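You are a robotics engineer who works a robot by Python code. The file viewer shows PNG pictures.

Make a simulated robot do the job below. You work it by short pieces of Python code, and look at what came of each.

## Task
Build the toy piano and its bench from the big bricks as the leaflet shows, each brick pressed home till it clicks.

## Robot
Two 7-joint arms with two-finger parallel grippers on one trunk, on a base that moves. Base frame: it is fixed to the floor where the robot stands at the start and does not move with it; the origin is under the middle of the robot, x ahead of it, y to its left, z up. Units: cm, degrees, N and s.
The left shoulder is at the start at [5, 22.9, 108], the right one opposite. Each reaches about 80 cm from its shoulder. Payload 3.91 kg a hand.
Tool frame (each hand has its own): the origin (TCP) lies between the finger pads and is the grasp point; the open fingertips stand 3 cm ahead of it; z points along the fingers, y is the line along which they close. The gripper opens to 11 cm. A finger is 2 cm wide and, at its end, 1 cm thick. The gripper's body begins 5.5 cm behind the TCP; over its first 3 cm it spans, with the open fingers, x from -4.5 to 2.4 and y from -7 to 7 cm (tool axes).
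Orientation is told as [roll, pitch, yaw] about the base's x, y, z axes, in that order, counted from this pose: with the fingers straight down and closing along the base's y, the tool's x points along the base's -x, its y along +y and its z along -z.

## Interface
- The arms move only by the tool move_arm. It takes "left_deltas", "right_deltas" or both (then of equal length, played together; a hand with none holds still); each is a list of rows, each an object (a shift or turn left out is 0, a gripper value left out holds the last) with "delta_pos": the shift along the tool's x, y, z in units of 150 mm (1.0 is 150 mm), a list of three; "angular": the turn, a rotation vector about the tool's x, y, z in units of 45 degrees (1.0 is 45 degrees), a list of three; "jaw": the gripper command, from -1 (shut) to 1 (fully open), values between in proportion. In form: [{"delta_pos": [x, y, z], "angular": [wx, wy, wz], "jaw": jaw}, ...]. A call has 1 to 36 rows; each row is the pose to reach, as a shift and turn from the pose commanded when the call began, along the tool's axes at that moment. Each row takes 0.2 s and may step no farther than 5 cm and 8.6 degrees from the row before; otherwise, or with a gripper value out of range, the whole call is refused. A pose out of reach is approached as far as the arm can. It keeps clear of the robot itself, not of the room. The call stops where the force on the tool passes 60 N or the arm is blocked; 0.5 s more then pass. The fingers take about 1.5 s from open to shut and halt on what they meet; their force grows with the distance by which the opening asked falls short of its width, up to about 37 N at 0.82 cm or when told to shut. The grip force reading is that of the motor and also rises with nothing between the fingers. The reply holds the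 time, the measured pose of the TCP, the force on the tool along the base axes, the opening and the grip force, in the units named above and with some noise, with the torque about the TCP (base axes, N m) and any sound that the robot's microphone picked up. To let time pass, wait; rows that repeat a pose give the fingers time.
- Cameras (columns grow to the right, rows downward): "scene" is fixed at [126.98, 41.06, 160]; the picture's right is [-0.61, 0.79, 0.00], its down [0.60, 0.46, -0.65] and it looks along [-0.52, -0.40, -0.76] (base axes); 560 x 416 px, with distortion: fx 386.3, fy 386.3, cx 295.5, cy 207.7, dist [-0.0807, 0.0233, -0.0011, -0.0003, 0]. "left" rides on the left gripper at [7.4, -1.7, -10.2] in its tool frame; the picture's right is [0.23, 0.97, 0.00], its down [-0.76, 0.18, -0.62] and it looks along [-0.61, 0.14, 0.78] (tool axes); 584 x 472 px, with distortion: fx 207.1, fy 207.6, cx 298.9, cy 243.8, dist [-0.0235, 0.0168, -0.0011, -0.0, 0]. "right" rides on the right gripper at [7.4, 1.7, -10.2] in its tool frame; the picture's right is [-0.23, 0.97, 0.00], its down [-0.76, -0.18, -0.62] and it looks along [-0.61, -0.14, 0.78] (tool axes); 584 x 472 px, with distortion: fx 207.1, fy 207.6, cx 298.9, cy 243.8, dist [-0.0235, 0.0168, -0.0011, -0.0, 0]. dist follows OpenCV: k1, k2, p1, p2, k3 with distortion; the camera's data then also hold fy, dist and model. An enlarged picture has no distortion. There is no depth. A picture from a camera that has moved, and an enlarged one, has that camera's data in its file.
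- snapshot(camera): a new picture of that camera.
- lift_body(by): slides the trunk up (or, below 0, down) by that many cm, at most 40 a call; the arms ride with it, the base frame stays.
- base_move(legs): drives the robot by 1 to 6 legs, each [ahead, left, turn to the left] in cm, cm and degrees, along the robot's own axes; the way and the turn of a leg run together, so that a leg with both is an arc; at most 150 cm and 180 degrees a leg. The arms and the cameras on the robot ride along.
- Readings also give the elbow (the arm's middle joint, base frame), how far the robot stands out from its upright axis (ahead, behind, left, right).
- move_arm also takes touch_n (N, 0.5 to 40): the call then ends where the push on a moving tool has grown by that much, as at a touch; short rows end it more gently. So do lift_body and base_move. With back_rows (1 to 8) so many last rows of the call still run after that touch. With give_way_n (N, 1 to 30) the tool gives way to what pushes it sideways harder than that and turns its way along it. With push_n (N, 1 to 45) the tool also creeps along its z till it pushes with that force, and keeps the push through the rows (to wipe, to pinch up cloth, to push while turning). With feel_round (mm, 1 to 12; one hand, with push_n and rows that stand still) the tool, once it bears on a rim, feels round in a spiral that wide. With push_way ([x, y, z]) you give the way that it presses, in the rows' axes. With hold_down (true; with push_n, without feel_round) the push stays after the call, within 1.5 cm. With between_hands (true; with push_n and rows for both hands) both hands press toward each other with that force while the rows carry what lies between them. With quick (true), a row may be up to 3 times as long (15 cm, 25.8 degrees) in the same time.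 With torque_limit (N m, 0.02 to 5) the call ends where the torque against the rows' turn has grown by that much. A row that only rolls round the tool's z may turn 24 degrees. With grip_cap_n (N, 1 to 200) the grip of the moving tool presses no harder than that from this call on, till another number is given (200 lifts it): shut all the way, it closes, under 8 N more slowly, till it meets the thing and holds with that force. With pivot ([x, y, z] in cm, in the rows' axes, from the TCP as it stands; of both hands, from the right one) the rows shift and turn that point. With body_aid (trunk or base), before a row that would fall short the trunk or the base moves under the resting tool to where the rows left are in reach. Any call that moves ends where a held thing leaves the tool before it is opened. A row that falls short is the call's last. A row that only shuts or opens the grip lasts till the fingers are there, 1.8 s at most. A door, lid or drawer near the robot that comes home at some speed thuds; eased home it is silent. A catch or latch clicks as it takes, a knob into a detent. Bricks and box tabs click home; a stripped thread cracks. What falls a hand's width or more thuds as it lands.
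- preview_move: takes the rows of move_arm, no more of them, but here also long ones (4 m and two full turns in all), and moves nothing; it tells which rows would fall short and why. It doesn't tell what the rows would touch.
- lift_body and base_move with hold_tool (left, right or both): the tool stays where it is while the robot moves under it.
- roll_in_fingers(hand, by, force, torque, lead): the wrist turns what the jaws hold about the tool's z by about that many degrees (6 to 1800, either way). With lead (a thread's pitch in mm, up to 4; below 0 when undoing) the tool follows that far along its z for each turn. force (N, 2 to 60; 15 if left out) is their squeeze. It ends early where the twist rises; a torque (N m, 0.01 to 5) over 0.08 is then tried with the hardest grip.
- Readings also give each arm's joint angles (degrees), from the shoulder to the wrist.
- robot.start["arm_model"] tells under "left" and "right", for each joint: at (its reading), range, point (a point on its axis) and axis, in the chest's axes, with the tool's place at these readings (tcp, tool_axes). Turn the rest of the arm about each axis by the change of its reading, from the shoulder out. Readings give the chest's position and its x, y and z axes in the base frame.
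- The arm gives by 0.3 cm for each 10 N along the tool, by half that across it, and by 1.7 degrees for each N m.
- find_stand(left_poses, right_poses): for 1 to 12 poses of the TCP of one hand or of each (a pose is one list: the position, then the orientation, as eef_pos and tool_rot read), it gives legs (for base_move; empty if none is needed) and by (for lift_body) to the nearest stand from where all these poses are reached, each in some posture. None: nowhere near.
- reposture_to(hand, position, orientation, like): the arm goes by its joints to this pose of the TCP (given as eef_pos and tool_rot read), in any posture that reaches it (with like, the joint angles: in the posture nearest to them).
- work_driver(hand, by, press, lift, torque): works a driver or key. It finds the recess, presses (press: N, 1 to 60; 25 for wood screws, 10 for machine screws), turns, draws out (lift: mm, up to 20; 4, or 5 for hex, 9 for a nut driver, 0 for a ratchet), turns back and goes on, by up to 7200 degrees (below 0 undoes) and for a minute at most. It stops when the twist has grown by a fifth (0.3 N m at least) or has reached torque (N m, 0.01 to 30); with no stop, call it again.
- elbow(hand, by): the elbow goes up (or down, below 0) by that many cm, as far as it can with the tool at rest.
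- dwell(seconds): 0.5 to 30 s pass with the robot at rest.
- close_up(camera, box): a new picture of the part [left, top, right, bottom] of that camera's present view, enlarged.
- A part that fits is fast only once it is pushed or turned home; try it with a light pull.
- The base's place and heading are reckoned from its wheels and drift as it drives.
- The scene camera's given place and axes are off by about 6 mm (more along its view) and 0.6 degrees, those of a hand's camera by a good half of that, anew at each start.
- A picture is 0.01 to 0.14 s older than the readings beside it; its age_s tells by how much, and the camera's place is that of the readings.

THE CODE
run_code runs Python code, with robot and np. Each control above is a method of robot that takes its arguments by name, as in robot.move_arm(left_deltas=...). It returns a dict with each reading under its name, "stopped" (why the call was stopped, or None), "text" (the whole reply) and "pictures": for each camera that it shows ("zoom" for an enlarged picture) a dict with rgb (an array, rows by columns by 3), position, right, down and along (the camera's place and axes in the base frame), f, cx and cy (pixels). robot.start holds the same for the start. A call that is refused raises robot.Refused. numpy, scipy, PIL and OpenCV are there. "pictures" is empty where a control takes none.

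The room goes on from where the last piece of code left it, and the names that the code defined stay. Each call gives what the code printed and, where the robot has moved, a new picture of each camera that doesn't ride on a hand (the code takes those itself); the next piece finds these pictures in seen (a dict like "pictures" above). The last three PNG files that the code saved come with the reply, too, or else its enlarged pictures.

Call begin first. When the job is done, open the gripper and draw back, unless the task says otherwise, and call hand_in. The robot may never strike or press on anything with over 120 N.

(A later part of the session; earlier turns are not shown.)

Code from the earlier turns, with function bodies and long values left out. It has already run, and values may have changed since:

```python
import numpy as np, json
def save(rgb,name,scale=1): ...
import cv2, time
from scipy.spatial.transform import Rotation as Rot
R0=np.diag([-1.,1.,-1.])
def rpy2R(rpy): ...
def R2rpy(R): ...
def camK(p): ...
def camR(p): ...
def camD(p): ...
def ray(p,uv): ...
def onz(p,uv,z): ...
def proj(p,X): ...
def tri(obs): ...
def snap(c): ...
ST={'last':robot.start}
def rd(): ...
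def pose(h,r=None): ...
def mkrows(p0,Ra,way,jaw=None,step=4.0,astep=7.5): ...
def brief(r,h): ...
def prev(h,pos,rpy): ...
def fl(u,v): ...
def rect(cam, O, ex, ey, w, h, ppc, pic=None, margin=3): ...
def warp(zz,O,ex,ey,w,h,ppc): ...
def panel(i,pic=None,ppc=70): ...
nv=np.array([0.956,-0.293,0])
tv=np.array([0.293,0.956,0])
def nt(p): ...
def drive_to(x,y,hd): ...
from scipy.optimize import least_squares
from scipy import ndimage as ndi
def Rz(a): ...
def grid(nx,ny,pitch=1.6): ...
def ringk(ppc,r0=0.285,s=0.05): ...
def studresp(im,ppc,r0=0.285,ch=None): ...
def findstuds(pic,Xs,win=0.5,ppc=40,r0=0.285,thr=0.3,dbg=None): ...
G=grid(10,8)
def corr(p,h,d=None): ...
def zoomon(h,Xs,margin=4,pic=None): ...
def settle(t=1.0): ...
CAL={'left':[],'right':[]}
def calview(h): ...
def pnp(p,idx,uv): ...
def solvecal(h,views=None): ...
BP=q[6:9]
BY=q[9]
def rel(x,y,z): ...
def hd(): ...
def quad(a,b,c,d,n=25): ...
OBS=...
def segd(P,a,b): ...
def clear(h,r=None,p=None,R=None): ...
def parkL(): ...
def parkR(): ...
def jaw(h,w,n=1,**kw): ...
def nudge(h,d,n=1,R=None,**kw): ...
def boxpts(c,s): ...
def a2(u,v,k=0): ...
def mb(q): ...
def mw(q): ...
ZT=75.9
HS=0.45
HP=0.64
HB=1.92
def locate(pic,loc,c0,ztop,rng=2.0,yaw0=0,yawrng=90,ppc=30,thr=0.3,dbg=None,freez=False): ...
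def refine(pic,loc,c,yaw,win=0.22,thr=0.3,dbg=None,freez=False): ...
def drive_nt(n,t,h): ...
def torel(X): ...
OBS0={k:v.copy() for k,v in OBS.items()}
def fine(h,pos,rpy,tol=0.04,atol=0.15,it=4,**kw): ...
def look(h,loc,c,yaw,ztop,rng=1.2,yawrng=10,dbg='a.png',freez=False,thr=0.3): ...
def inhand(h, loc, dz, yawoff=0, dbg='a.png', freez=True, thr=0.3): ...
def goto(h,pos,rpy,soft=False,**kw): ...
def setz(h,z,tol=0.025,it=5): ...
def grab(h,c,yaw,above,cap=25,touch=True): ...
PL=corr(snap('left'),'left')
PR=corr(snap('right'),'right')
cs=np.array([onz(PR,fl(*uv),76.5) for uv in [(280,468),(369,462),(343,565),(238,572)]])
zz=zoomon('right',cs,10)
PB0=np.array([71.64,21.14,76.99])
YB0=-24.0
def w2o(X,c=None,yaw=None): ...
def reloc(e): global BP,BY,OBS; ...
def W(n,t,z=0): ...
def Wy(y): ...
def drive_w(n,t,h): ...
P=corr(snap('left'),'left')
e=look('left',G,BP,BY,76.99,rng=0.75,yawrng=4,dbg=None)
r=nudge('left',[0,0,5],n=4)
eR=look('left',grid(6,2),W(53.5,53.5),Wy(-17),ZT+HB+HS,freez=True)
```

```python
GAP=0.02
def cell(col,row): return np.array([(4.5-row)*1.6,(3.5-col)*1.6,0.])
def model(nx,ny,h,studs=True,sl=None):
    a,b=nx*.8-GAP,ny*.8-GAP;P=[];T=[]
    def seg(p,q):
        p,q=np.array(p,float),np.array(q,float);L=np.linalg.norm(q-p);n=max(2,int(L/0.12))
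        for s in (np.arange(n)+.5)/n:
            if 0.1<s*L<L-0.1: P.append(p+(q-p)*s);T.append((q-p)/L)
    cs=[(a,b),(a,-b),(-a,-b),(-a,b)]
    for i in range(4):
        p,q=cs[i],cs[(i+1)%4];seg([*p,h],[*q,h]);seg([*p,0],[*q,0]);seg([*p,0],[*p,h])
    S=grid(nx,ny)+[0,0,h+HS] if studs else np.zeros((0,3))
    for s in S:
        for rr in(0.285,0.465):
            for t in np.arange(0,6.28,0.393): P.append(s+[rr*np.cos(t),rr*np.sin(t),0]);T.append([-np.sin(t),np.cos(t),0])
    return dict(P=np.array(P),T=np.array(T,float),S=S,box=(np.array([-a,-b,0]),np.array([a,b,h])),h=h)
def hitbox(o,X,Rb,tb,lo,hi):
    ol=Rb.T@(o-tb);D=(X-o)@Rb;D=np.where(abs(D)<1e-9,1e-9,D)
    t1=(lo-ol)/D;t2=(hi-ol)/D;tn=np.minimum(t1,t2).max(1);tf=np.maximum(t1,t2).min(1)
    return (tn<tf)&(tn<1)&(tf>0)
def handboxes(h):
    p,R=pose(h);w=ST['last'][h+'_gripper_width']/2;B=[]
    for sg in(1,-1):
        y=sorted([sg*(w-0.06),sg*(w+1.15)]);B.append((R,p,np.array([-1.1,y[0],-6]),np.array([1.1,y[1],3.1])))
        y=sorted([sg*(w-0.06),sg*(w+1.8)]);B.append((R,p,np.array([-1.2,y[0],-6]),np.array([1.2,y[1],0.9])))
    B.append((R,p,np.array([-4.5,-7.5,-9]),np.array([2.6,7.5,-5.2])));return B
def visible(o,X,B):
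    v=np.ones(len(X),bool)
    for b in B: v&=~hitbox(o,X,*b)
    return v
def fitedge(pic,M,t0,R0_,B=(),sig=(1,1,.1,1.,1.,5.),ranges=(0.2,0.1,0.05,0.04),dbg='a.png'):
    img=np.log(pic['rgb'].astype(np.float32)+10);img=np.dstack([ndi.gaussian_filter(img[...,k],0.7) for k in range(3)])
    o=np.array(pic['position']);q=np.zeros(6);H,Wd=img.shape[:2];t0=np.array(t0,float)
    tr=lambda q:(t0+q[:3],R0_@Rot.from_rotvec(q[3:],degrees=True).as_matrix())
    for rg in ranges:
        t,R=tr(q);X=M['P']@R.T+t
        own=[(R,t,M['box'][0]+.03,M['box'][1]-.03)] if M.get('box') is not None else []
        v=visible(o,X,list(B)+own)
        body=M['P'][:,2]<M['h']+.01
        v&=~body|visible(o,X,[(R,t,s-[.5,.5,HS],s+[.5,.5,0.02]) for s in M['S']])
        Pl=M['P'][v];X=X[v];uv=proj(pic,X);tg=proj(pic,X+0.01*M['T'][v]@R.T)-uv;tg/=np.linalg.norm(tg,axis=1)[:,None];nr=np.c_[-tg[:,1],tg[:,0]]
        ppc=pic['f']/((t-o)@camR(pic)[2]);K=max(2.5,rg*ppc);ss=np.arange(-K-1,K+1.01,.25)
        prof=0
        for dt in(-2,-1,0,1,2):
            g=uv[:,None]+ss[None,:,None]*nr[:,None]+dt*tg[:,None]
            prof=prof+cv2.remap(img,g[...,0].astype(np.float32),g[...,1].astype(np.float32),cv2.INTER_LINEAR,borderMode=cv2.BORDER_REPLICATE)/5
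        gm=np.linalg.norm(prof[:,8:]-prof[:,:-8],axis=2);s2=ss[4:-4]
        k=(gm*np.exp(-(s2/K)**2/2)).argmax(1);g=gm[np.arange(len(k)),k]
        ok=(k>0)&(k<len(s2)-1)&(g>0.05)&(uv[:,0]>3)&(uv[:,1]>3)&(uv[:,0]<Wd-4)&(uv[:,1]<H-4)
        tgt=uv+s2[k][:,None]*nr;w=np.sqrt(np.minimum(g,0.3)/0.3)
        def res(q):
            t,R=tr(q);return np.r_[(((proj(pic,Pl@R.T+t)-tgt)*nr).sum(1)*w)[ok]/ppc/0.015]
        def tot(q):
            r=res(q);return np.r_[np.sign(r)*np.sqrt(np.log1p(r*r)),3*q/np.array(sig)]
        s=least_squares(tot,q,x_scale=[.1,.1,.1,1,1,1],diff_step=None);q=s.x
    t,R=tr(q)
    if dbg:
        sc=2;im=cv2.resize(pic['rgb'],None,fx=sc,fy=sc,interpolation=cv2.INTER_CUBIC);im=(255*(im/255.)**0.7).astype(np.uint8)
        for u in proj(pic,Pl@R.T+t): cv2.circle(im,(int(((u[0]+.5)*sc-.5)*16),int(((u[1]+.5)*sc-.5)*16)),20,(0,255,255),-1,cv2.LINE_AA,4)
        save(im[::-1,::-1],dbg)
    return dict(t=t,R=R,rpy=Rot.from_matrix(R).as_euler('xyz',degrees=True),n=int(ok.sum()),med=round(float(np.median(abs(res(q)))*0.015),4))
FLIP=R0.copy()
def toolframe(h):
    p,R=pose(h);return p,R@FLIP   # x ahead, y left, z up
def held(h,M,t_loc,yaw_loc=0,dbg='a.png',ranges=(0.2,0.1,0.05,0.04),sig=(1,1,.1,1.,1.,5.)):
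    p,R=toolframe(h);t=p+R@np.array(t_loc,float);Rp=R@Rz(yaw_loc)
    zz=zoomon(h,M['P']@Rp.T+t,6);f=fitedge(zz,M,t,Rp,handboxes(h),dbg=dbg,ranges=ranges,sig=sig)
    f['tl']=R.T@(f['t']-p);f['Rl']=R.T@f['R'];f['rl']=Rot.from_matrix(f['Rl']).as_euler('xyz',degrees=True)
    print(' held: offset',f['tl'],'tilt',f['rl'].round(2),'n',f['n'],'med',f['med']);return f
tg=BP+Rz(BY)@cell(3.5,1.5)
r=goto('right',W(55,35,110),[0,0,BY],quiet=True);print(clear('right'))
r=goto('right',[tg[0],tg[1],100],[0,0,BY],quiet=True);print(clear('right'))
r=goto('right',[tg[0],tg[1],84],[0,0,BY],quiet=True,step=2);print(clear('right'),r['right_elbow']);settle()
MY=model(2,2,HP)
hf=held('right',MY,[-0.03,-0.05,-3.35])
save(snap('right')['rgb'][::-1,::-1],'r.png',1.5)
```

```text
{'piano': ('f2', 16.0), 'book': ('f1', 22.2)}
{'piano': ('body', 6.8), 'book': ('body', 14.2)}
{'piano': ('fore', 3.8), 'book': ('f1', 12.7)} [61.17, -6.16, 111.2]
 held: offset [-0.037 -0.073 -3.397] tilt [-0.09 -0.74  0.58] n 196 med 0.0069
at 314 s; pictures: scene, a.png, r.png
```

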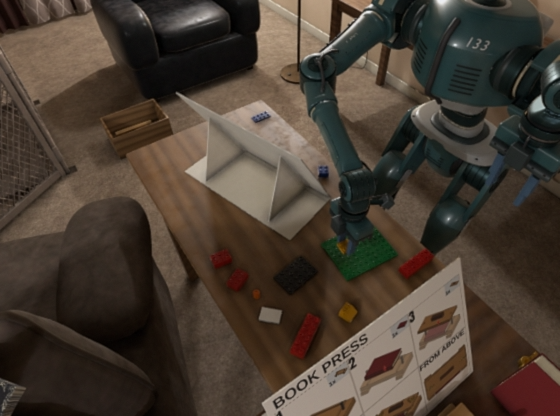

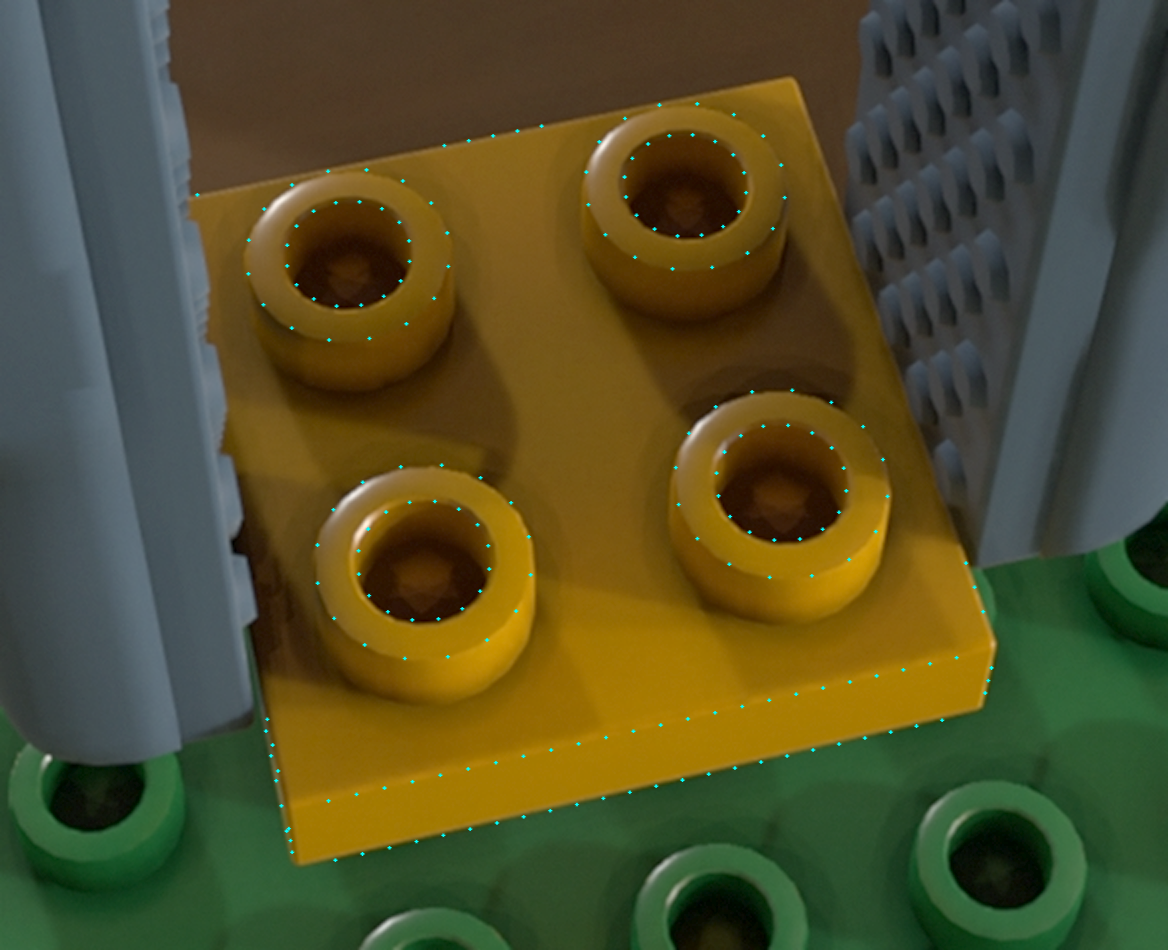

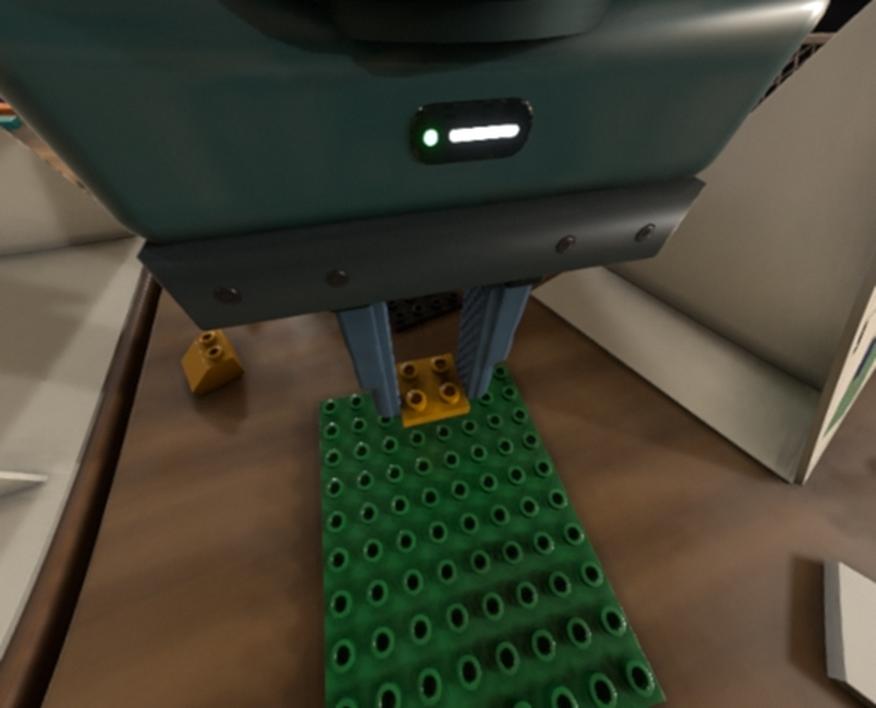

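```python
MT={}
for h in CAL:
    ts=[];Rs=[]
    for p,_,_,r in CAL[h]:
        pp,R=pose(h,r);ts.append(R.T@(p['position']-pp));Rs.append(R.T@camR(p).T)
    MT[h]=(np.mean(ts,0),Rot.from_matrix(np.array(Rs)).mean().as_matrix());print(h,np.mean(ts,0),np.std(ts,0))
def picpose(pic,h):
    p=pic['raw'];R=Rot.from_matrix(camR(p).T@MT[h][1].T).as_matrix();return np.array(p['position'])-R@MT[h][0],R
BUILT=[]  # (name,c0,c1,r0,r1,zbottom above base top,height,studs)
def builtboxes(c=None,yaw=None):
    c=BP if c is None else c;yaw=BY if yaw is None else yaw;B=[]
    for nm,c0,c1,r0,r1,zb,hh,st in BUILT:
        a=cell(c1,r1)-[.8,.8,0];b=cell(c0,r0)+[.8,.8,0]
        B.append((Rz(yaw),c-[0,0,HS],a+[0,0,zb],b+[0,0,zb+hh+(HS if st else 0)]))
    return B
def basefit(h,extra=(),dbg=None,rng=0.6):
    global BP,BY
    pic=snap(h);pc=corr(pic,h);o=np.array(pc['position']);Xs=G@Rz(BY).T+BP
    B=handboxes(h)+builtboxes()+list(extra);v=np.ones(80,bool)
    for d in([0,0,.02],[.45,0,.02],[-.45,0,.02],[0,.45,.02],[0,-.45,.02]): v&=visible(o,Xs+d,B)
    uv=proj(pc,Xs);v&=(uv[:,0]>10)&(uv[:,0]<574)&(uv[:,1]>10)&(uv[:,1]<462)
    zz=zoomon(h,Xs[v],12,pic=pic);ST['zz']=zz
    e=locate(zz,G[v],BP[:2],76.99,rng=rng,yaw0=BY,yawrng=3,thr=0.6,freez=True)
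    e=refine(zz,G[v],e['c'],e['yaw'],thr=0.6,freez=True,dbg=dbg);e['pic']=zz;e['nv']=int(v.sum())
    BP=np.array([e['c'][0],e['c'][1],76.99]);BY=e['yaw'];return e
def relerr(h,hf,M,col,row,zb,yawoff):
    p,R=toolframe(h);lo,hi=M['box']
    e=basefit(h,[(R@hf['Rl'],p+R@hf['tl'],lo,hi+[0,0,HS])])
    p,R=picpose(e['pic'],h);R=R@FLIP;t=p+R@hf['tl'];Rp=R@hf['Rl']
    tgt=e['c']+Rz(e['yaw'])@cell(col,row)+[0,0,zb-HS]
    d=tgt-t;rv=Rot.from_matrix(Rz(e['yaw']+yawoff)@Rp.T).as_rotvec(degrees=True)
    print('  to go',d,'turn',rv.round(2),'| studs',e['n'],'/',e['nv'],'rms',e['rms'],'z',round(e['c'][2],2))
    return d,rv,t-p
def servo(h,hf,M,col,row,zb,yawoff,hover,it=6,tol=0.025,atol=0.25,tilt=0.0,gain=0.8):
    for i in range(it+1):
        settle(.6);d,rv,off=relerr(h,hf,M,col,row,zb,yawoff);d=d+[0,0,hover];rv=rv*[tilt,tilt,1]
        if not tilt: rv[:2]=Rot.from_matrix(Rz(R2rpy(pose(h)[1])[2])@toolframe(h)[1].T).as_rotvec(degrees=True)[:2]
        if np.hypot(*d[:2])<tol and abs(d[2])<0.12 and abs(rv).max()<atol: return True
        if i==it: return False
        g=1 if np.linalg.norm(d)>0.3 else gain
        rv=rv*g*(abs(rv)>0.1);dd=d*g-np.cross(np.radians(rv),off)
        r=nudge(h,dd,n=max(1,int(np.linalg.norm(dd)/0.5)+1),R=rv)
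        if r['stopped']: print(r['stopped']);return False
r=robot.elbow(hand='right',by=7);ST['last']=r;print(clear('right'),r['right_elbow'])
print(servo('right',hf,MY,3.5,1.5,0,0,hover=HS+0.25));print(clear('right'));brief(ST['last'],'right')
zz=zoomon('right',boxpts(pose('right')[0]-[0,0,3.5],[4,4,1]));save(zz['rgb'][::-1,::-1],'a.png',1.6)
```

```text
left [  7.386  -1.806 -10.146] [0.099 0.062 0.09 ]
right [  7.45    1.682 -10.229] [0.074 0.11  0.088]
{'piano': ('fore', 5.3), 'book': ('f1', 12.8)} [62.5, -3.27, 118.12]
  to go [ 0.033  0.093 -4.061] turn [ 0.17  0.48 -0.62] | studs 60 / 60 rms 0.005 z 77.07
  to go [ 0.073  0.005 -0.659] turn [ 0.32  0.32 -0.08] | studs 50 / 50 rms 0.007 z 76.88
  to go [-0.01  -0.062 -0.763] turn [ 0.32  0.29 -0.09] | studs 51 / 52 rms 0.007 z 77.0
  to go [ 0.003  0.084 -0.762] turn [ 0.37  1.11 -0.1 ] | studs 51 / 51 rms 0.007 z 76.99
  to go [-0.004 -0.076 -0.644] turn [ 0.57  0.68 -0.11] | studs 51 / 51 rms 0.008 z 76.97
  to go [-0.011 -0.06  -0.645] turn [ 0.57  0.68 -0.09] | studs 51 / 51 rms 0.007 z 76.97
  to go [ 0.047  0.043 -0.743] turn [0.32 0.37 0.42] | studs 51 / 51 rms 0.007 z 77.0
False
{'piano': ('fore', 3.9), 'book': ('f1', 11.6)}
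right t 323.9 pos [79.43, 16.43, 80.73] rot [0.0, 0.3, -25.9] F [-0.8, -0.9, -0.2] T [0.01, 0.02, -0.02] w 3.08 gf 21.8 stop None
at 324 s; pictures: scene, a.png
```

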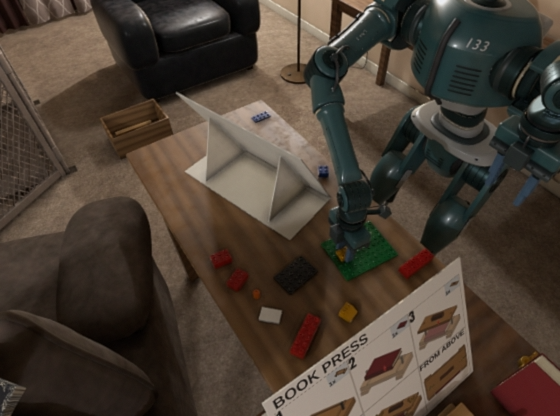

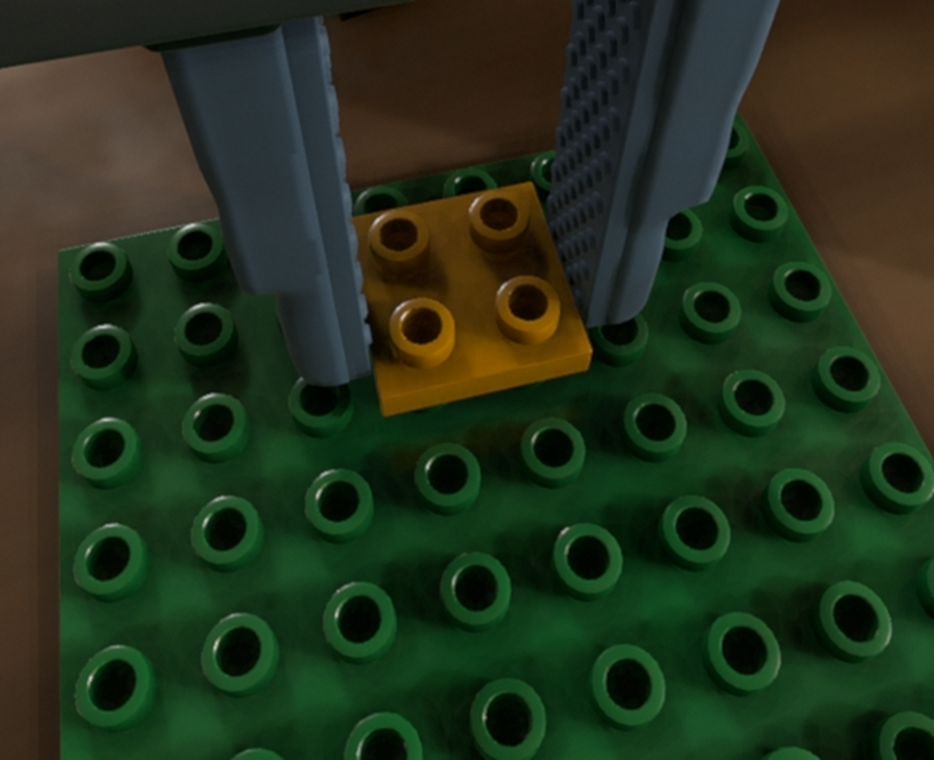

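```python
def held(h,M,t_loc,yaw_loc=0,dbg='a.png',ranges=(0.25,0.12,0.05,0.04),sig=(1,1,.1,1.,1.,5.)):
    p,R=toolframe(h);t=p+R@np.array(t_loc,float);Rp=R@Rz(yaw_loc)
    zz=zoomon(h,M['P']@Rp.T+t,6);p,R=picpose(zz,h);R=R@FLIP;t=p+R@np.array(t_loc,float);Rp=R@Rz(yaw_loc)
    f=fitedge(zz,M,t,Rp,handboxes(h),dbg=dbg,ranges=ranges,sig=sig)
    f['tl']=R.T@(f['t']-p);f['Rl']=R.T@f['R'];f['rl']=Rot.from_matrix(f['Rl']).as_euler('xyz',degrees=True)
    print(' held: offset',f['tl'],'tilt',f['rl'].round(2),'n',f['n'],'med',f['med']);return f
for i in range(3):
    r=settle(.5);pc=corr(snap('right'),'right');p,R=picpose(pc,'right');print(r['right_eef_pos'],r['right_tool_rot'],p,R2rpy(R).round(2))
    hf=held('right',MY,[-0.03,-0.05,-3.38]);relerr('right',hf,MY,3.5,1.5,0,0)
```

```text
[79.43, 16.44, 80.73] [0.0, 0.3, -25.9] [79.476 16.288 80.688] [ -0.04   0.27 -26.08]
 held: offset [ 0.116 -0.027 -3.414] tilt [ 0.04 -0.71  0.54] n 204 med 0.0063
  to go [-0.107  0.066 -0.73 ] turn [0.19 0.4  0.46] | studs 51 / 51 rms 0.007 z 76.99
[79.43, 16.44, 80.74] [0.0, 0.3, -25.9] [79.477 16.288 80.689] [ -0.04   0.26 -26.08]
 held: offset [ 0.115 -0.026 -3.413] tilt [ 0.06 -0.7   0.57] n 204 med 0.0063
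  to go [-0.108  0.063 -0.734] turn [0.17 0.41 0.43] | studs 51 / 51 rms 0.007 z 76.99
[79.43, 16.44, 80.74] [0.0, 0.3, -25.9] [79.478 16.288 80.689] [ -0.04   0.26 -26.07]
 held: offset [ 0.116 -0.027 -3.415] tilt [ 0.06 -0.71  0.55] n 204 med 0.0062
  to go [-0.108  0.062 -0.731] turn [0.17 0.42 0.44] | studs 51 / 51 rms 0.007 z 76.99
at 325 s; pictures: scene, a.png
```

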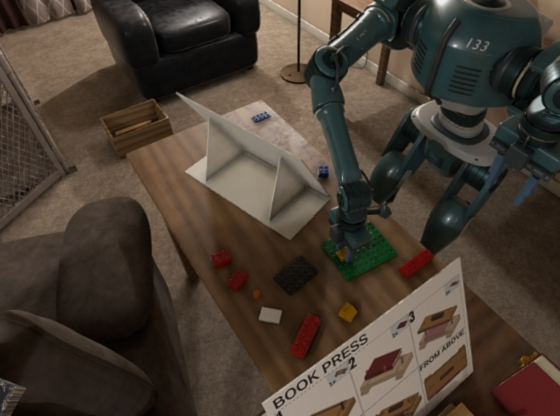

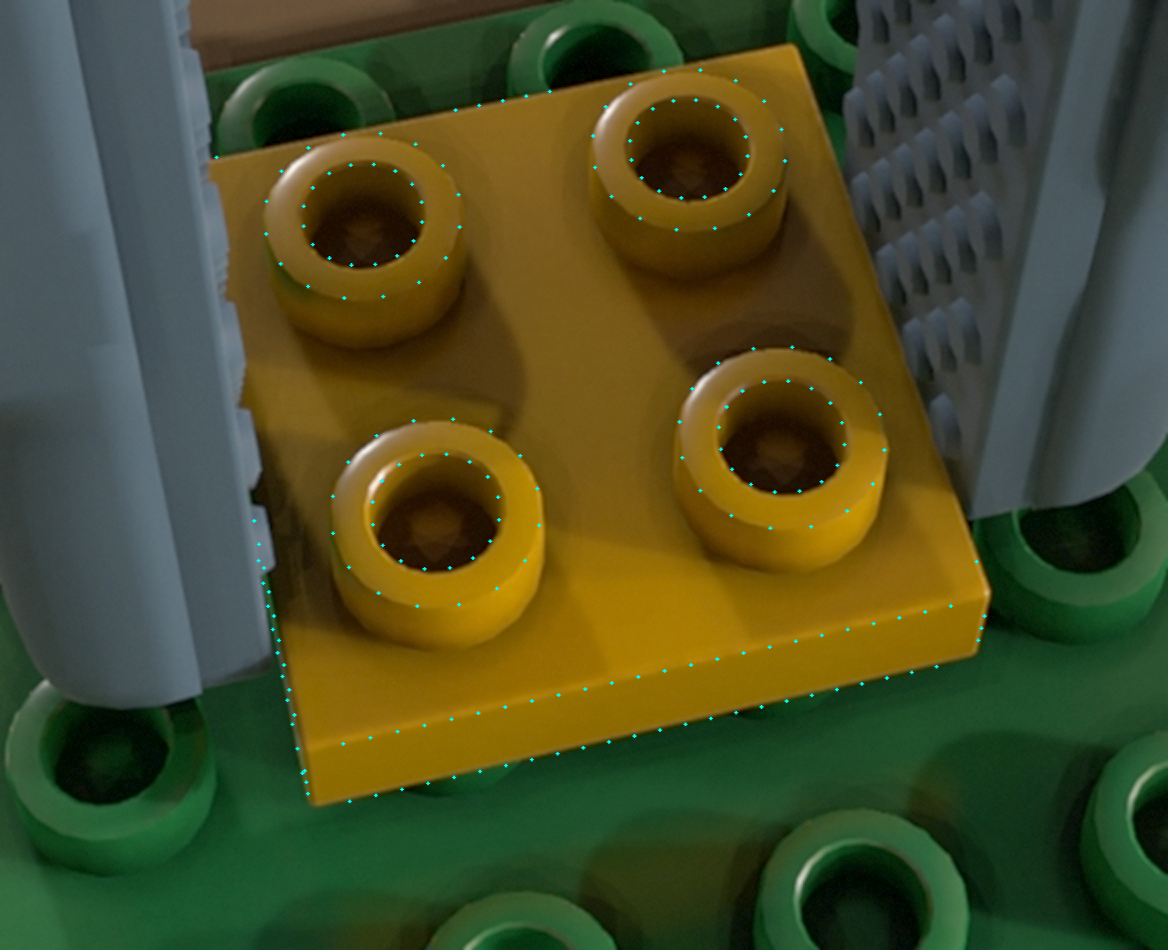

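```python
CALb={h:list(CAL[h]) for h in CAL}
for h in CAL:
    V=[]
    for p,idx,uv,r in CALb[h]:
        pp,R=pose(h,r);q=dict(p);q['position']=pp+R@MT[h][0];q['right'],q['down'],q['along']=(R@MT[h][1]).T;V.append((q,idx,uv,r))
    CAL[h]=V;solvecal(h);CAL[h]=CALb[h]
print(servo('right',hf,MY,3.5,1.5,0,0,hover=HS+0.25,tol=0.04,atol=0.4,gain=0.6));print(clear('right'))
```

```text
left [  0.217   0.099   0.33   -0.062   0.102   0.073  71.708  21.169  77.159 -24.093]
[[ 0.045 -0.086  0.025  0.093 -0.104 -0.033]
 [ 0.027 -0.016 -0.131  0.087 -0.201  0.071]
 [-0.013 -0.043  0.067  0.022  0.009 -0.046]
 [ 0.036  0.096 -0.037 -0.069 -0.028  0.034]
 [-0.058 -0.078  0.046 -0.143 -0.221  0.003]
 [ 0.141 -0.001 -0.037  0.044 -0.118  0.025]
 [-0.084 -0.021 -0.021 -0.042  0.078 -0.076]
 [ 0.014  0.002  0.032  0.03  -0.213 -0.061]
 [-0.031 -0.008  0.008  0.018  0.049  0.062]
 [-0.05   0.074 -0.047  0.022  0.053  0.074]
 [ 0.036  0.042  0.038  0.14  -0.018  0.015]
 [-0.062  0.038  0.058  0.149 -0.018 -0.069]]
sd [0.039 0.07  0.083 0.043 0.142 0.176 0.021 0.021 0.105 0.224]
right [  0.197   0.142  -0.254   0.317  -0.174  -0.028  71.658  21.182  76.976 -23.928]
[[-0.054  0.082  0.074  0.082 -0.087  0.018]
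 [ 0.017  0.002 -0.049  0.053  0.037 -0.041]
 [ 0.043 -0.149 -0.048 -0.005 -0.256  0.086]
 [ 0.124  0.092 -0.029  0.092 -0.011 -0.023]
 [-0.077  0.012  0.047  0.043  0.054  0.008]
 [ 0.012 -0.053 -0.04   0.037 -0.017 -0.074]
 [-0.037  0.092  0.047  0.174  0.008 -0.119]
 [ 0.018 -0.063  0.043  0.082  0.021  0.01 ]
 [ 0.065  0.061 -0.026  0.174 -0.147  0.04 ]
 [ 0.005 -0.069  0.047  0.095 -0.029  0.071]
 [-0.03   0.035  0.001 -0.032 -0.003  0.042]
 [-0.025  0.062 -0.015  0.014  0.1   -0.071]
 [-0.063 -0.103 -0.053 -0.016 -0.039  0.052]]
sd [0.041 0.072 0.086 0.041 0.146 0.178 0.02  0.02  0.109 0.228]
  to go [-0.109  0.063 -0.731] turn [0.17 0.42 0.44] | studs 51 / 51 rms 0.007 z 76.99
  to go [-0.049 -0.021 -0.722] turn [ 0.13  0.38 -0.06] | studs 52 / 52 rms 0.007 z 77.07
  to go [-0.075  0.032 -0.746] turn [ 0.1   0.92 -0.09] | studs 51 / 52 rms 0.008 z 76.95
  to go [-0.022 -0.044 -0.746] turn [ 0.2   0.85 -0.07] | studs 50 / 50 rms 0.007 z 76.96
  to go [-0.018 -0.048 -0.741] turn [ 0.2   0.84 -0.08] | studs 52 / 52 rms 0.007 z 76.95
  to go [-0.071  0.028 -0.631] turn [ 0.48  0.37 -0.09] | studs 51 / 52 rms 0.007 z 77.02
  to go [ 0.001  0.095 -0.745] turn [ 0.17  0.89 -0.09] | studs 50 / 50 rms 0.007 z 77.05
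False
{'piano': ('fore', 3.9), 'book': ('f1', 11.8)}
at 333 s; pictures: scene, 480_zoom.png, 484_zoom.png, 488_zoom.png
```

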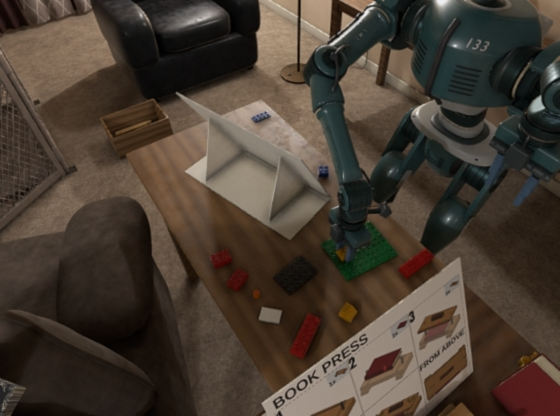

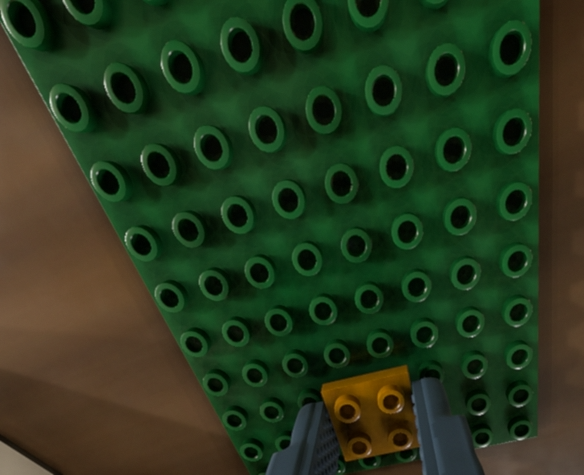

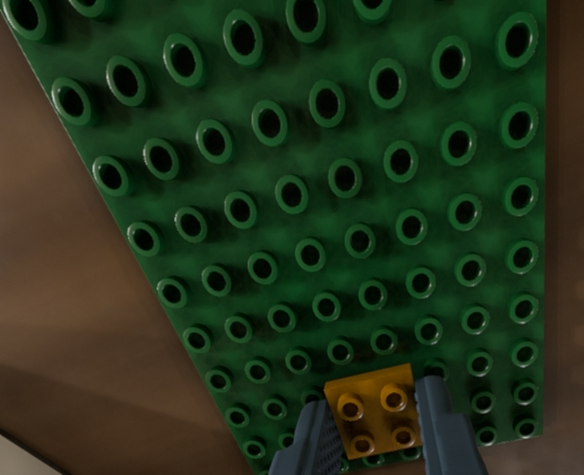

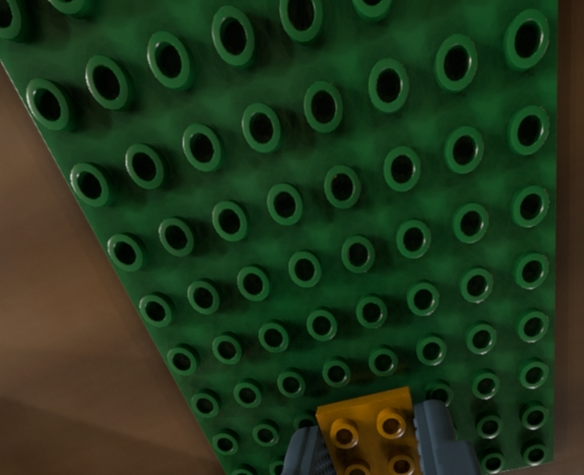

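```python
print(servo('right',hf,MY,3.5,1.5,0,0,hover=HS+0.25,tol=0.06,atol=0.6,gain=0.6))
r=nudge('right',[0,0,-0.9],n=12,touch_n=3);brief(r,'right');settle(.6);brief(ST['last'],'right')
hf=held('right',MY,hf['tl'],dbg=None);relerr('right',hf,MY,3.5,1.5,0,0)
zz=zoomon('right',boxpts(pose('right')[0]-[0,0,3.2],[3,3,1]));save(zz['rgb'][::-1,::-1],'a.png',1.6)
```

```text
to go [ 0.009  0.081 -0.738] turn [ 0.17  0.88 -0.1 ] | studs 50 / 51 rms 0.007 z 77.04
  to go [ 0.042  0.038 -0.696] turn [ 0.19  0.83 -0.09] | studs 50 / 51 rms 0.007 z 76.91
True
right t 336.3 pos [79.4, 16.43, 80.5] rot [0.2, -0.1, -25.6] F [0.3, -0.4, 0.5] T [0.01, -0.05, 0.01] w 3.08 gf 22.1 stop stopped in row 7 (right hand): the force on the tool changed by as much as was asked; the commanded pose now lies on the row's line, as far along as the tool got
    ["right joints allow a turn about the tool's z of: [280.0, -70.0]", "stopped in row 7 (right hand): the force on the tool changed by as much as was asked; the commanded pose now lies on the row's line, as far along as the tool got"]
right t 336.9 pos [79.4, 16.43, 80.5] rot [0.2, -0.1, -25.6] F [0.6, 0.2, 1.3] T [-0.01, -0.04, -0.03] w 3.08 gf 21.7 stop None
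 held: offset [ 0.125 -0.037 -3.43 ] tilt [-0.2  -0.73  0.4 ] n 229 med 0.0056
  to go [ 0.026  0.091 -0.404] turn [0.37 0.71 0.06] | studs 51 / 51 rms 0.007 z 77.11
at 337 s; pictures: scene, a.png
```

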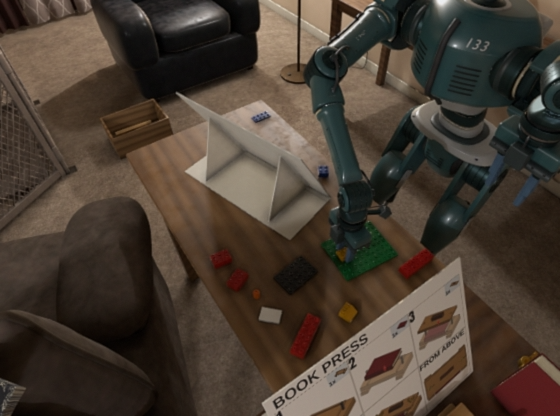

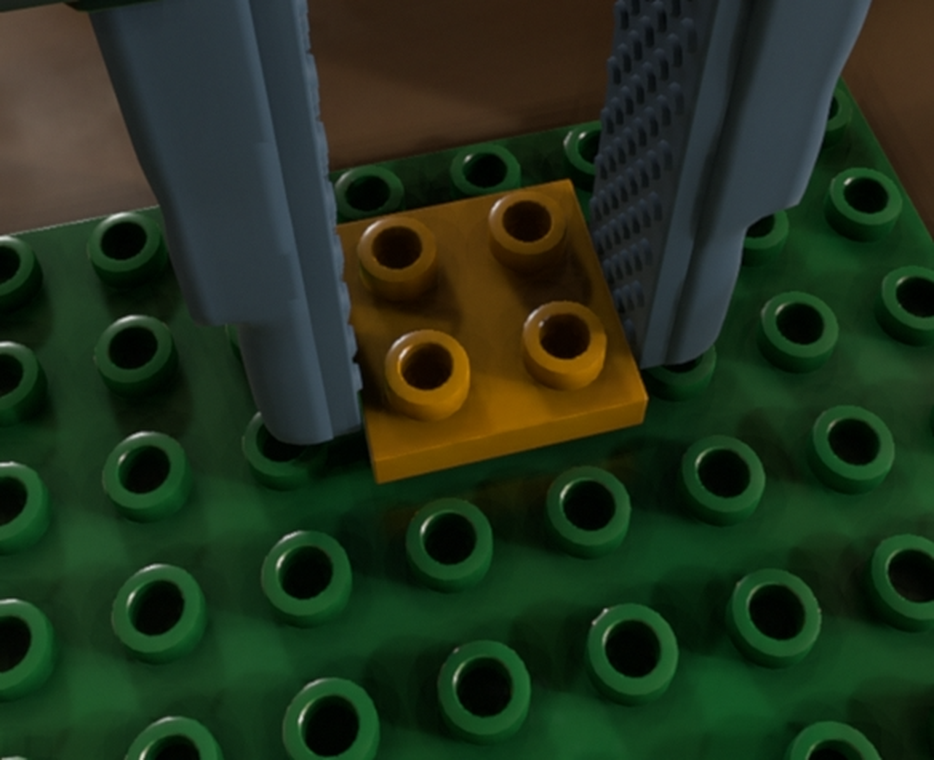

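```python
def status(h,M,col,row,zb,yawoff,yl=0,dbg=None):
    global hf
    settle(.5);hf=held(h,M,hf['tl'],yl,dbg=dbg,ranges=(0.15,0.07,0.04));return relerr(h,hf,M,col,row,zb,yawoff)
def push(h,N,n=5,**kw):
    r=robot.move_arm(**{h+'_deltas':[{'delta_pos':[0,0,0]}]*n},push_n=N,**kw);ST['last']=r;brief(r,h);return r
r=nudge('right',[0.02,0.07,0]);brief(r,'right')
status('right',MY,3.5,1.5,0,0)
r=push('right',6)
status('right',MY,3.5,1.5,0,0,dbg='a.png')
```

```text
right t 337.4 pos [79.33, 16.46, 80.36] rot [0.2, -0.1, -25.6] F [0.2, -0.1, 0.2] T [0.01, 0.0, 0.0] w 3.08 gf 20.9 stop None
    ["right joints allow a turn about the tool's z of: [280.0, -70.0]"]
 held: offset [ 0.127 -0.031 -3.435] tilt [-0.04 -0.71  0.48] n 192 med 0.0061
  to go [ 0.006 -0.069 -0.389] turn [ 0.23  0.7  -0.03] | studs 51 / 51 rms 0.007 z 76.99
right t 339.1 pos [79.32, 16.46, 80.34] rot [0.1, -0.3, -25.7] F [-0.6, -0.1, 4.9] T [-0.07, -0.04, 0.0] w 3.08 gf 21.6 stop None
    ["right joints allow a turn about the tool's z of: [280.0, -70.0]"]
 held: offset [ 0.128 -0.031 -3.435] tilt [-0.02 -0.73  0.49] n 193 med 0.006
  to go [ 0.    -0.061 -0.378] turn [0.3  0.81 0.02] | studs 52 / 52 rms 0.007 z 76.99
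at 340 s; pictures: scene, a.png
```

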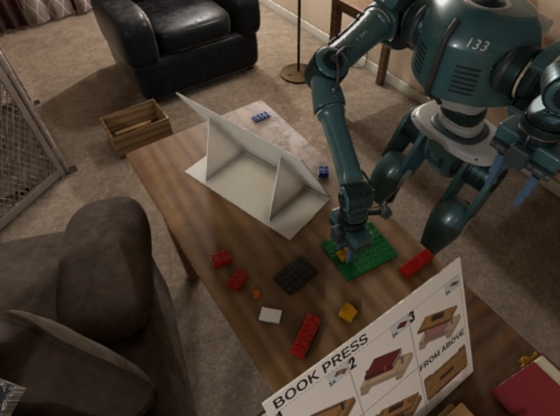

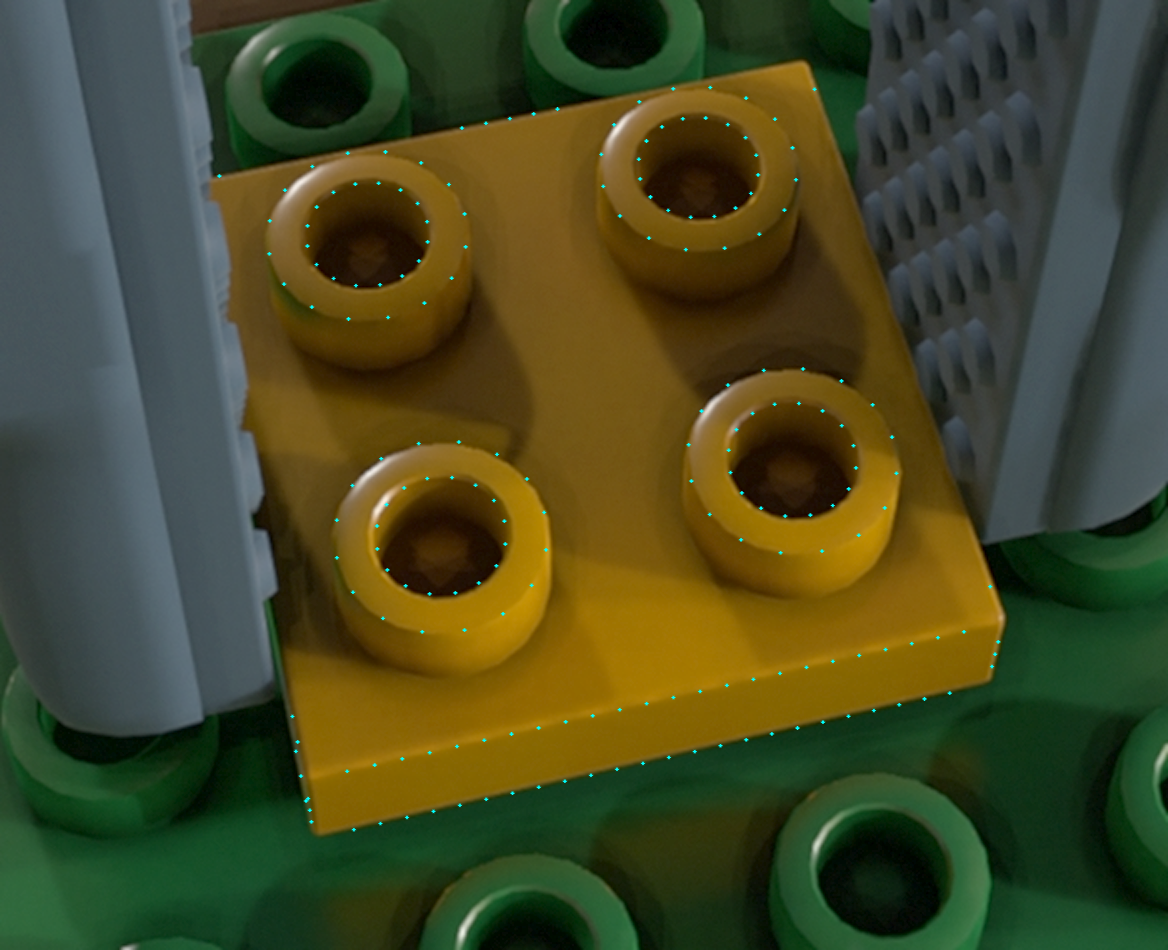

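```python
r=push('right',15,n=5,feel_round=2)
status('right',MY,3.5,1.5,0,0,dbg='a.png')
```

```text
right t 356.4 pos [79.11, 16.24, 80.01] rot [0.0, 0.1, -25.2] F [0.8, 0.8, 6.6] T [0.08, -0.09, -0.17] w 3.08 gf 21.8 stop None
    ["right joints allow a turn about the tool's z of: [280.0, -70.0]", 'the right tool went since the first touch: [-0.15, -0.19, -0.34]']
 held: offset [ 0.127 -0.033 -3.431] tilt [-0.16 -0.85  0.41] n 195 med 0.0065
  to go [-0.055 -0.007 -0.059] turn [ 0.5   0.72 -0.11] | studs 50 / 51 rms 0.007 z 76.99
at 357 s; pictures: scene, a.png
```

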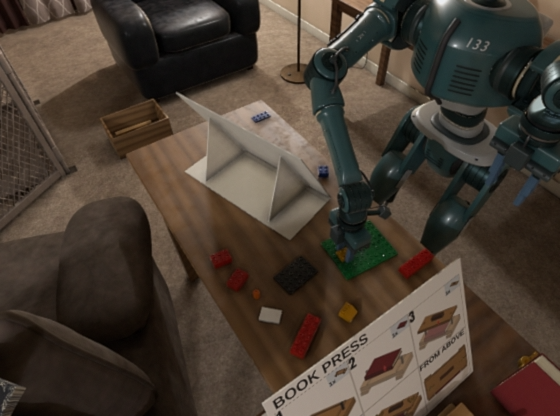

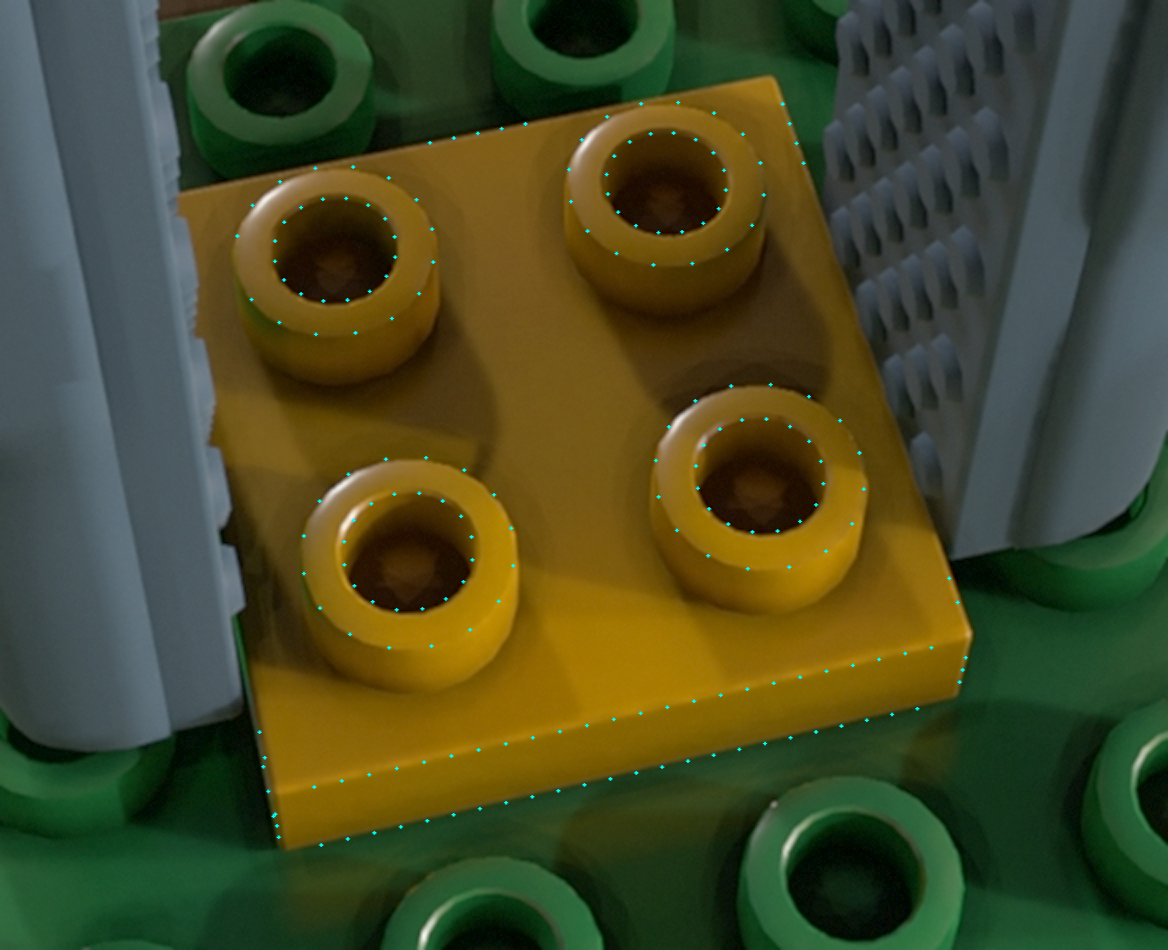

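```python
def release(h,w,up=2.5):
    F=ST['last'][h+'_contact_force'][2]
    if F>3: nudge(h,[0,0,(F-2)*0.025])
    r=jaw(h,w);brief(r,h);r=nudge(h,[0,0,up],n=4);brief(r,h)
def presson(h,col,row,ztop,N,yawoff=0,w=0,n=10):
    # ztop: height of the pressed face above the base's top
    settle(.5);e=basefit(h);p,R=picpose(e['pic'],h);off=pose(h)[0]-p
    tgt=BP+Rz(BY)@cell(col,row);zc=79.05+HP+ztop
    if abs(ST['last'][h+'_gripper_width']-w)>0.2: jaw(h,w,grip_cap_n=15)
    fine(h,[tgt[0],tgt[1],zc+0.8],[0,0,BY+yawoff],tol=0.12,atol=0.5,it=2)
    r=nudge(h,[0,0,-1.2],n=10,touch_n=3);print(' touch at',r[h+'_eef_pos'][2],'expected',round(zc,2),bool(r['stopped']))
    return push(h,N,n=n)
release('right',4.5)
r=presson('right',3.5,1.5,HP+HS,25);print(r['text'])
```

```text
right t 358.3 pos [79.13, 16.26, 80.03] rot [-0.1, 0.1, -25.4] F [-0.1, -0.7, 0.0] T [0.01, 0.02, -0.03] w 4.49 gf 0.1 stop None
    ["right joints allow a turn about the tool's z of: [280.0, -70.0]"]
right t 359.6 pos [78.98, 16.11, 82.2] rot [-0.2, 0.4, -25.6] F [-0.8, 0.1, 0.2] T [0.0, 0.03, -0.01] w 4.49 gf 0.0 stop None
    ["right joints allow a turn about the tool's z of: [280.0, -70.0]"]
 touch at 80.82 expected 80.78 True
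right t 369.7 pos [79.2, 16.2, 80.82] rot [0.2, 0.1, -25.1] F [-5.9, -2.9, 25.8] T [-0.08, 0.16, -0.01] w 0.0 gf 22.2 stop None
    ["right joints allow a turn about the tool's z of: [280.0, -70.0]", 'heard: click']
time_s: 369.7
left_eef_pos: [71.18, 41.46, 112.91]
left_tool_rot: [0.2, -0.4, -17.9]
left_contact_force: [-0.3, 0.1, 0.4]
left_mean force: [0.01, -0.12, -0.07]
left_torque: [-0.01, 0.02, -0.02]
left_gripper_width: 4.95
left_gripper_force: 0.1
left_joint angles: [96.0, 77.0, -64.7, 130.8, -67.8, 112.1, -121.3]
left_elbow: [63.42, 67.78, 119.8]
right_eef_pos: [79.2, 16.2, 80.82]
right_tool_rot: [0.2, 0.1, -25.1]
right_contact_force: [-5.9, -2.9, 25.8]
right_mean force: [-4.36, -2.59, 21.65]
right_torque: [-0.08, 0.16, -0.01]
right_gripper_width: 0.0
right_gripper_force: 22.2
right_joint angles: [83.5, -9.9, -120.3, 62.2, -81.4, 61.2, -101.6]
right_elbow: [61.78, -4.04, 113.61]
right joints allow a turn about the tool's z of: [280.0, -70.0]
trunk travel left (down, up): [-40.2, 10.1]
robot x, y, heading: [33.46, 22.38, -18.3]
stands out: [49.6, 29.5, 59.2, 29.5]
chest position: [33.4, 21.94, 118.26]
chest axes: [[0.9499, -0.3125, 0.0023], [0.3125, 0.9499, 0.0007], [-0.0024, 0.0, 1.0]]
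heard: click
at 370 s; pictures: scene, 531_zoom.png
```

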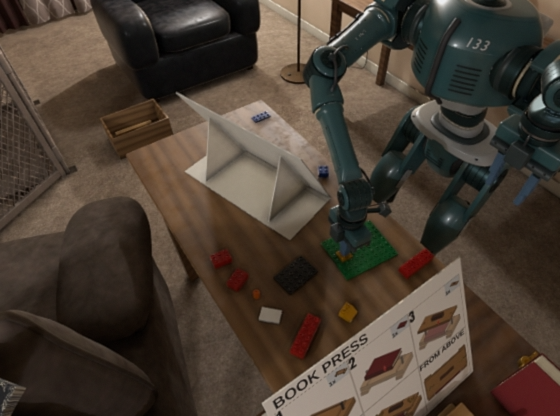

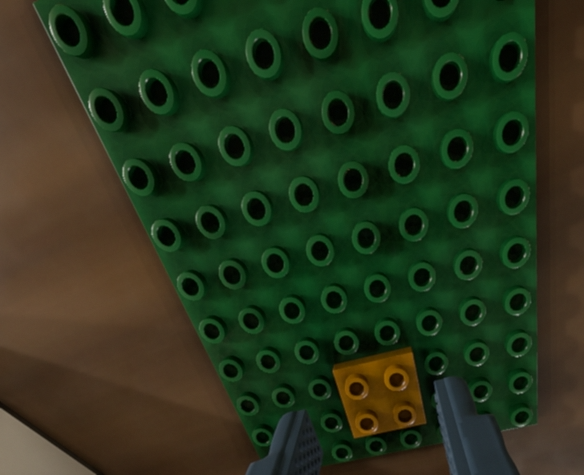

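```python
def check(h,M,col,row,zb,yawoff,dbg='a.png',skip=None):
    settle(.5);e=basefit(h);t=e['c']+Rz(e['yaw'])@cell(col,row)+[0,0,zb-HS];Rp=Rz(e['yaw']+yawoff)
    zz=zoomon(h,M['P']@Rp.T+t,8)
    B=[b for b,x in zip(builtboxes(),BUILT) if x[0]!=skip and x[5]+x[6]>zb+0.1]
    f=fitedge(zz,M,t,Rp,handboxes(h)+B,sig=(.5,.5,.3,2,2,3),ranges=(0.2,0.1,0.05,0.04),dbg=dbg)
    print(' seat error (plate axes)',Rz(-e['yaw'])@(f['t']-t),'tilt',Rot.from_matrix(Rp.T@f['R']).as_rotvec(degrees=True).round(2),'n',f['n'],f['med']);return f
nudge('right',[0,0,0.8],n=3);nudge('right',[0,0,3],n=3);jaw('right',8)
BUILT.append(('yellow',3,4,1,2,0,HP,True))
check('right',MY,3.5,1.5,0,0,skip='yellow');print(BP,BY)
reloc(dict(c=BP,yaw=BY))
p=pose('right')[0];goto('right',[p[0]-3,p[1]+1,100],[0,0,BY],quiet=True);print(clear('right'));goto('right',W(52,35,112),[0,0,BY],quiet=True)
goto('right',rel(30,-25,114),[0,0,hd()],quiet=True)
r=drive_w(23.5,32,-67);print(clear('left'),clear('right'))
```

```text
seat error (plate axes) [0.018 0.04  0.035] tilt [ 0.11 -0.4   0.13] n 281 0.0046
[74.913 18.179 76.99 ] -25.113062170950506
{'piano': ('body', 8.1), 'book': ('body', 14.2)}
base [35.23, 21.26, -46.8] stopped in leg 2: the robot was blocked (the scanner: something stands in the base's way); the commanded pose is now the measured one t 384.6 out [34.2, 29.5, 59.2, 56.8]
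{'piano': ('f2', 16.0), 'book': ('upper', 11.5)} {'piano': ('f1', 35.2), 'book': ('f1', 65.2)}
at 385 s; pictures: scene, a.png
```

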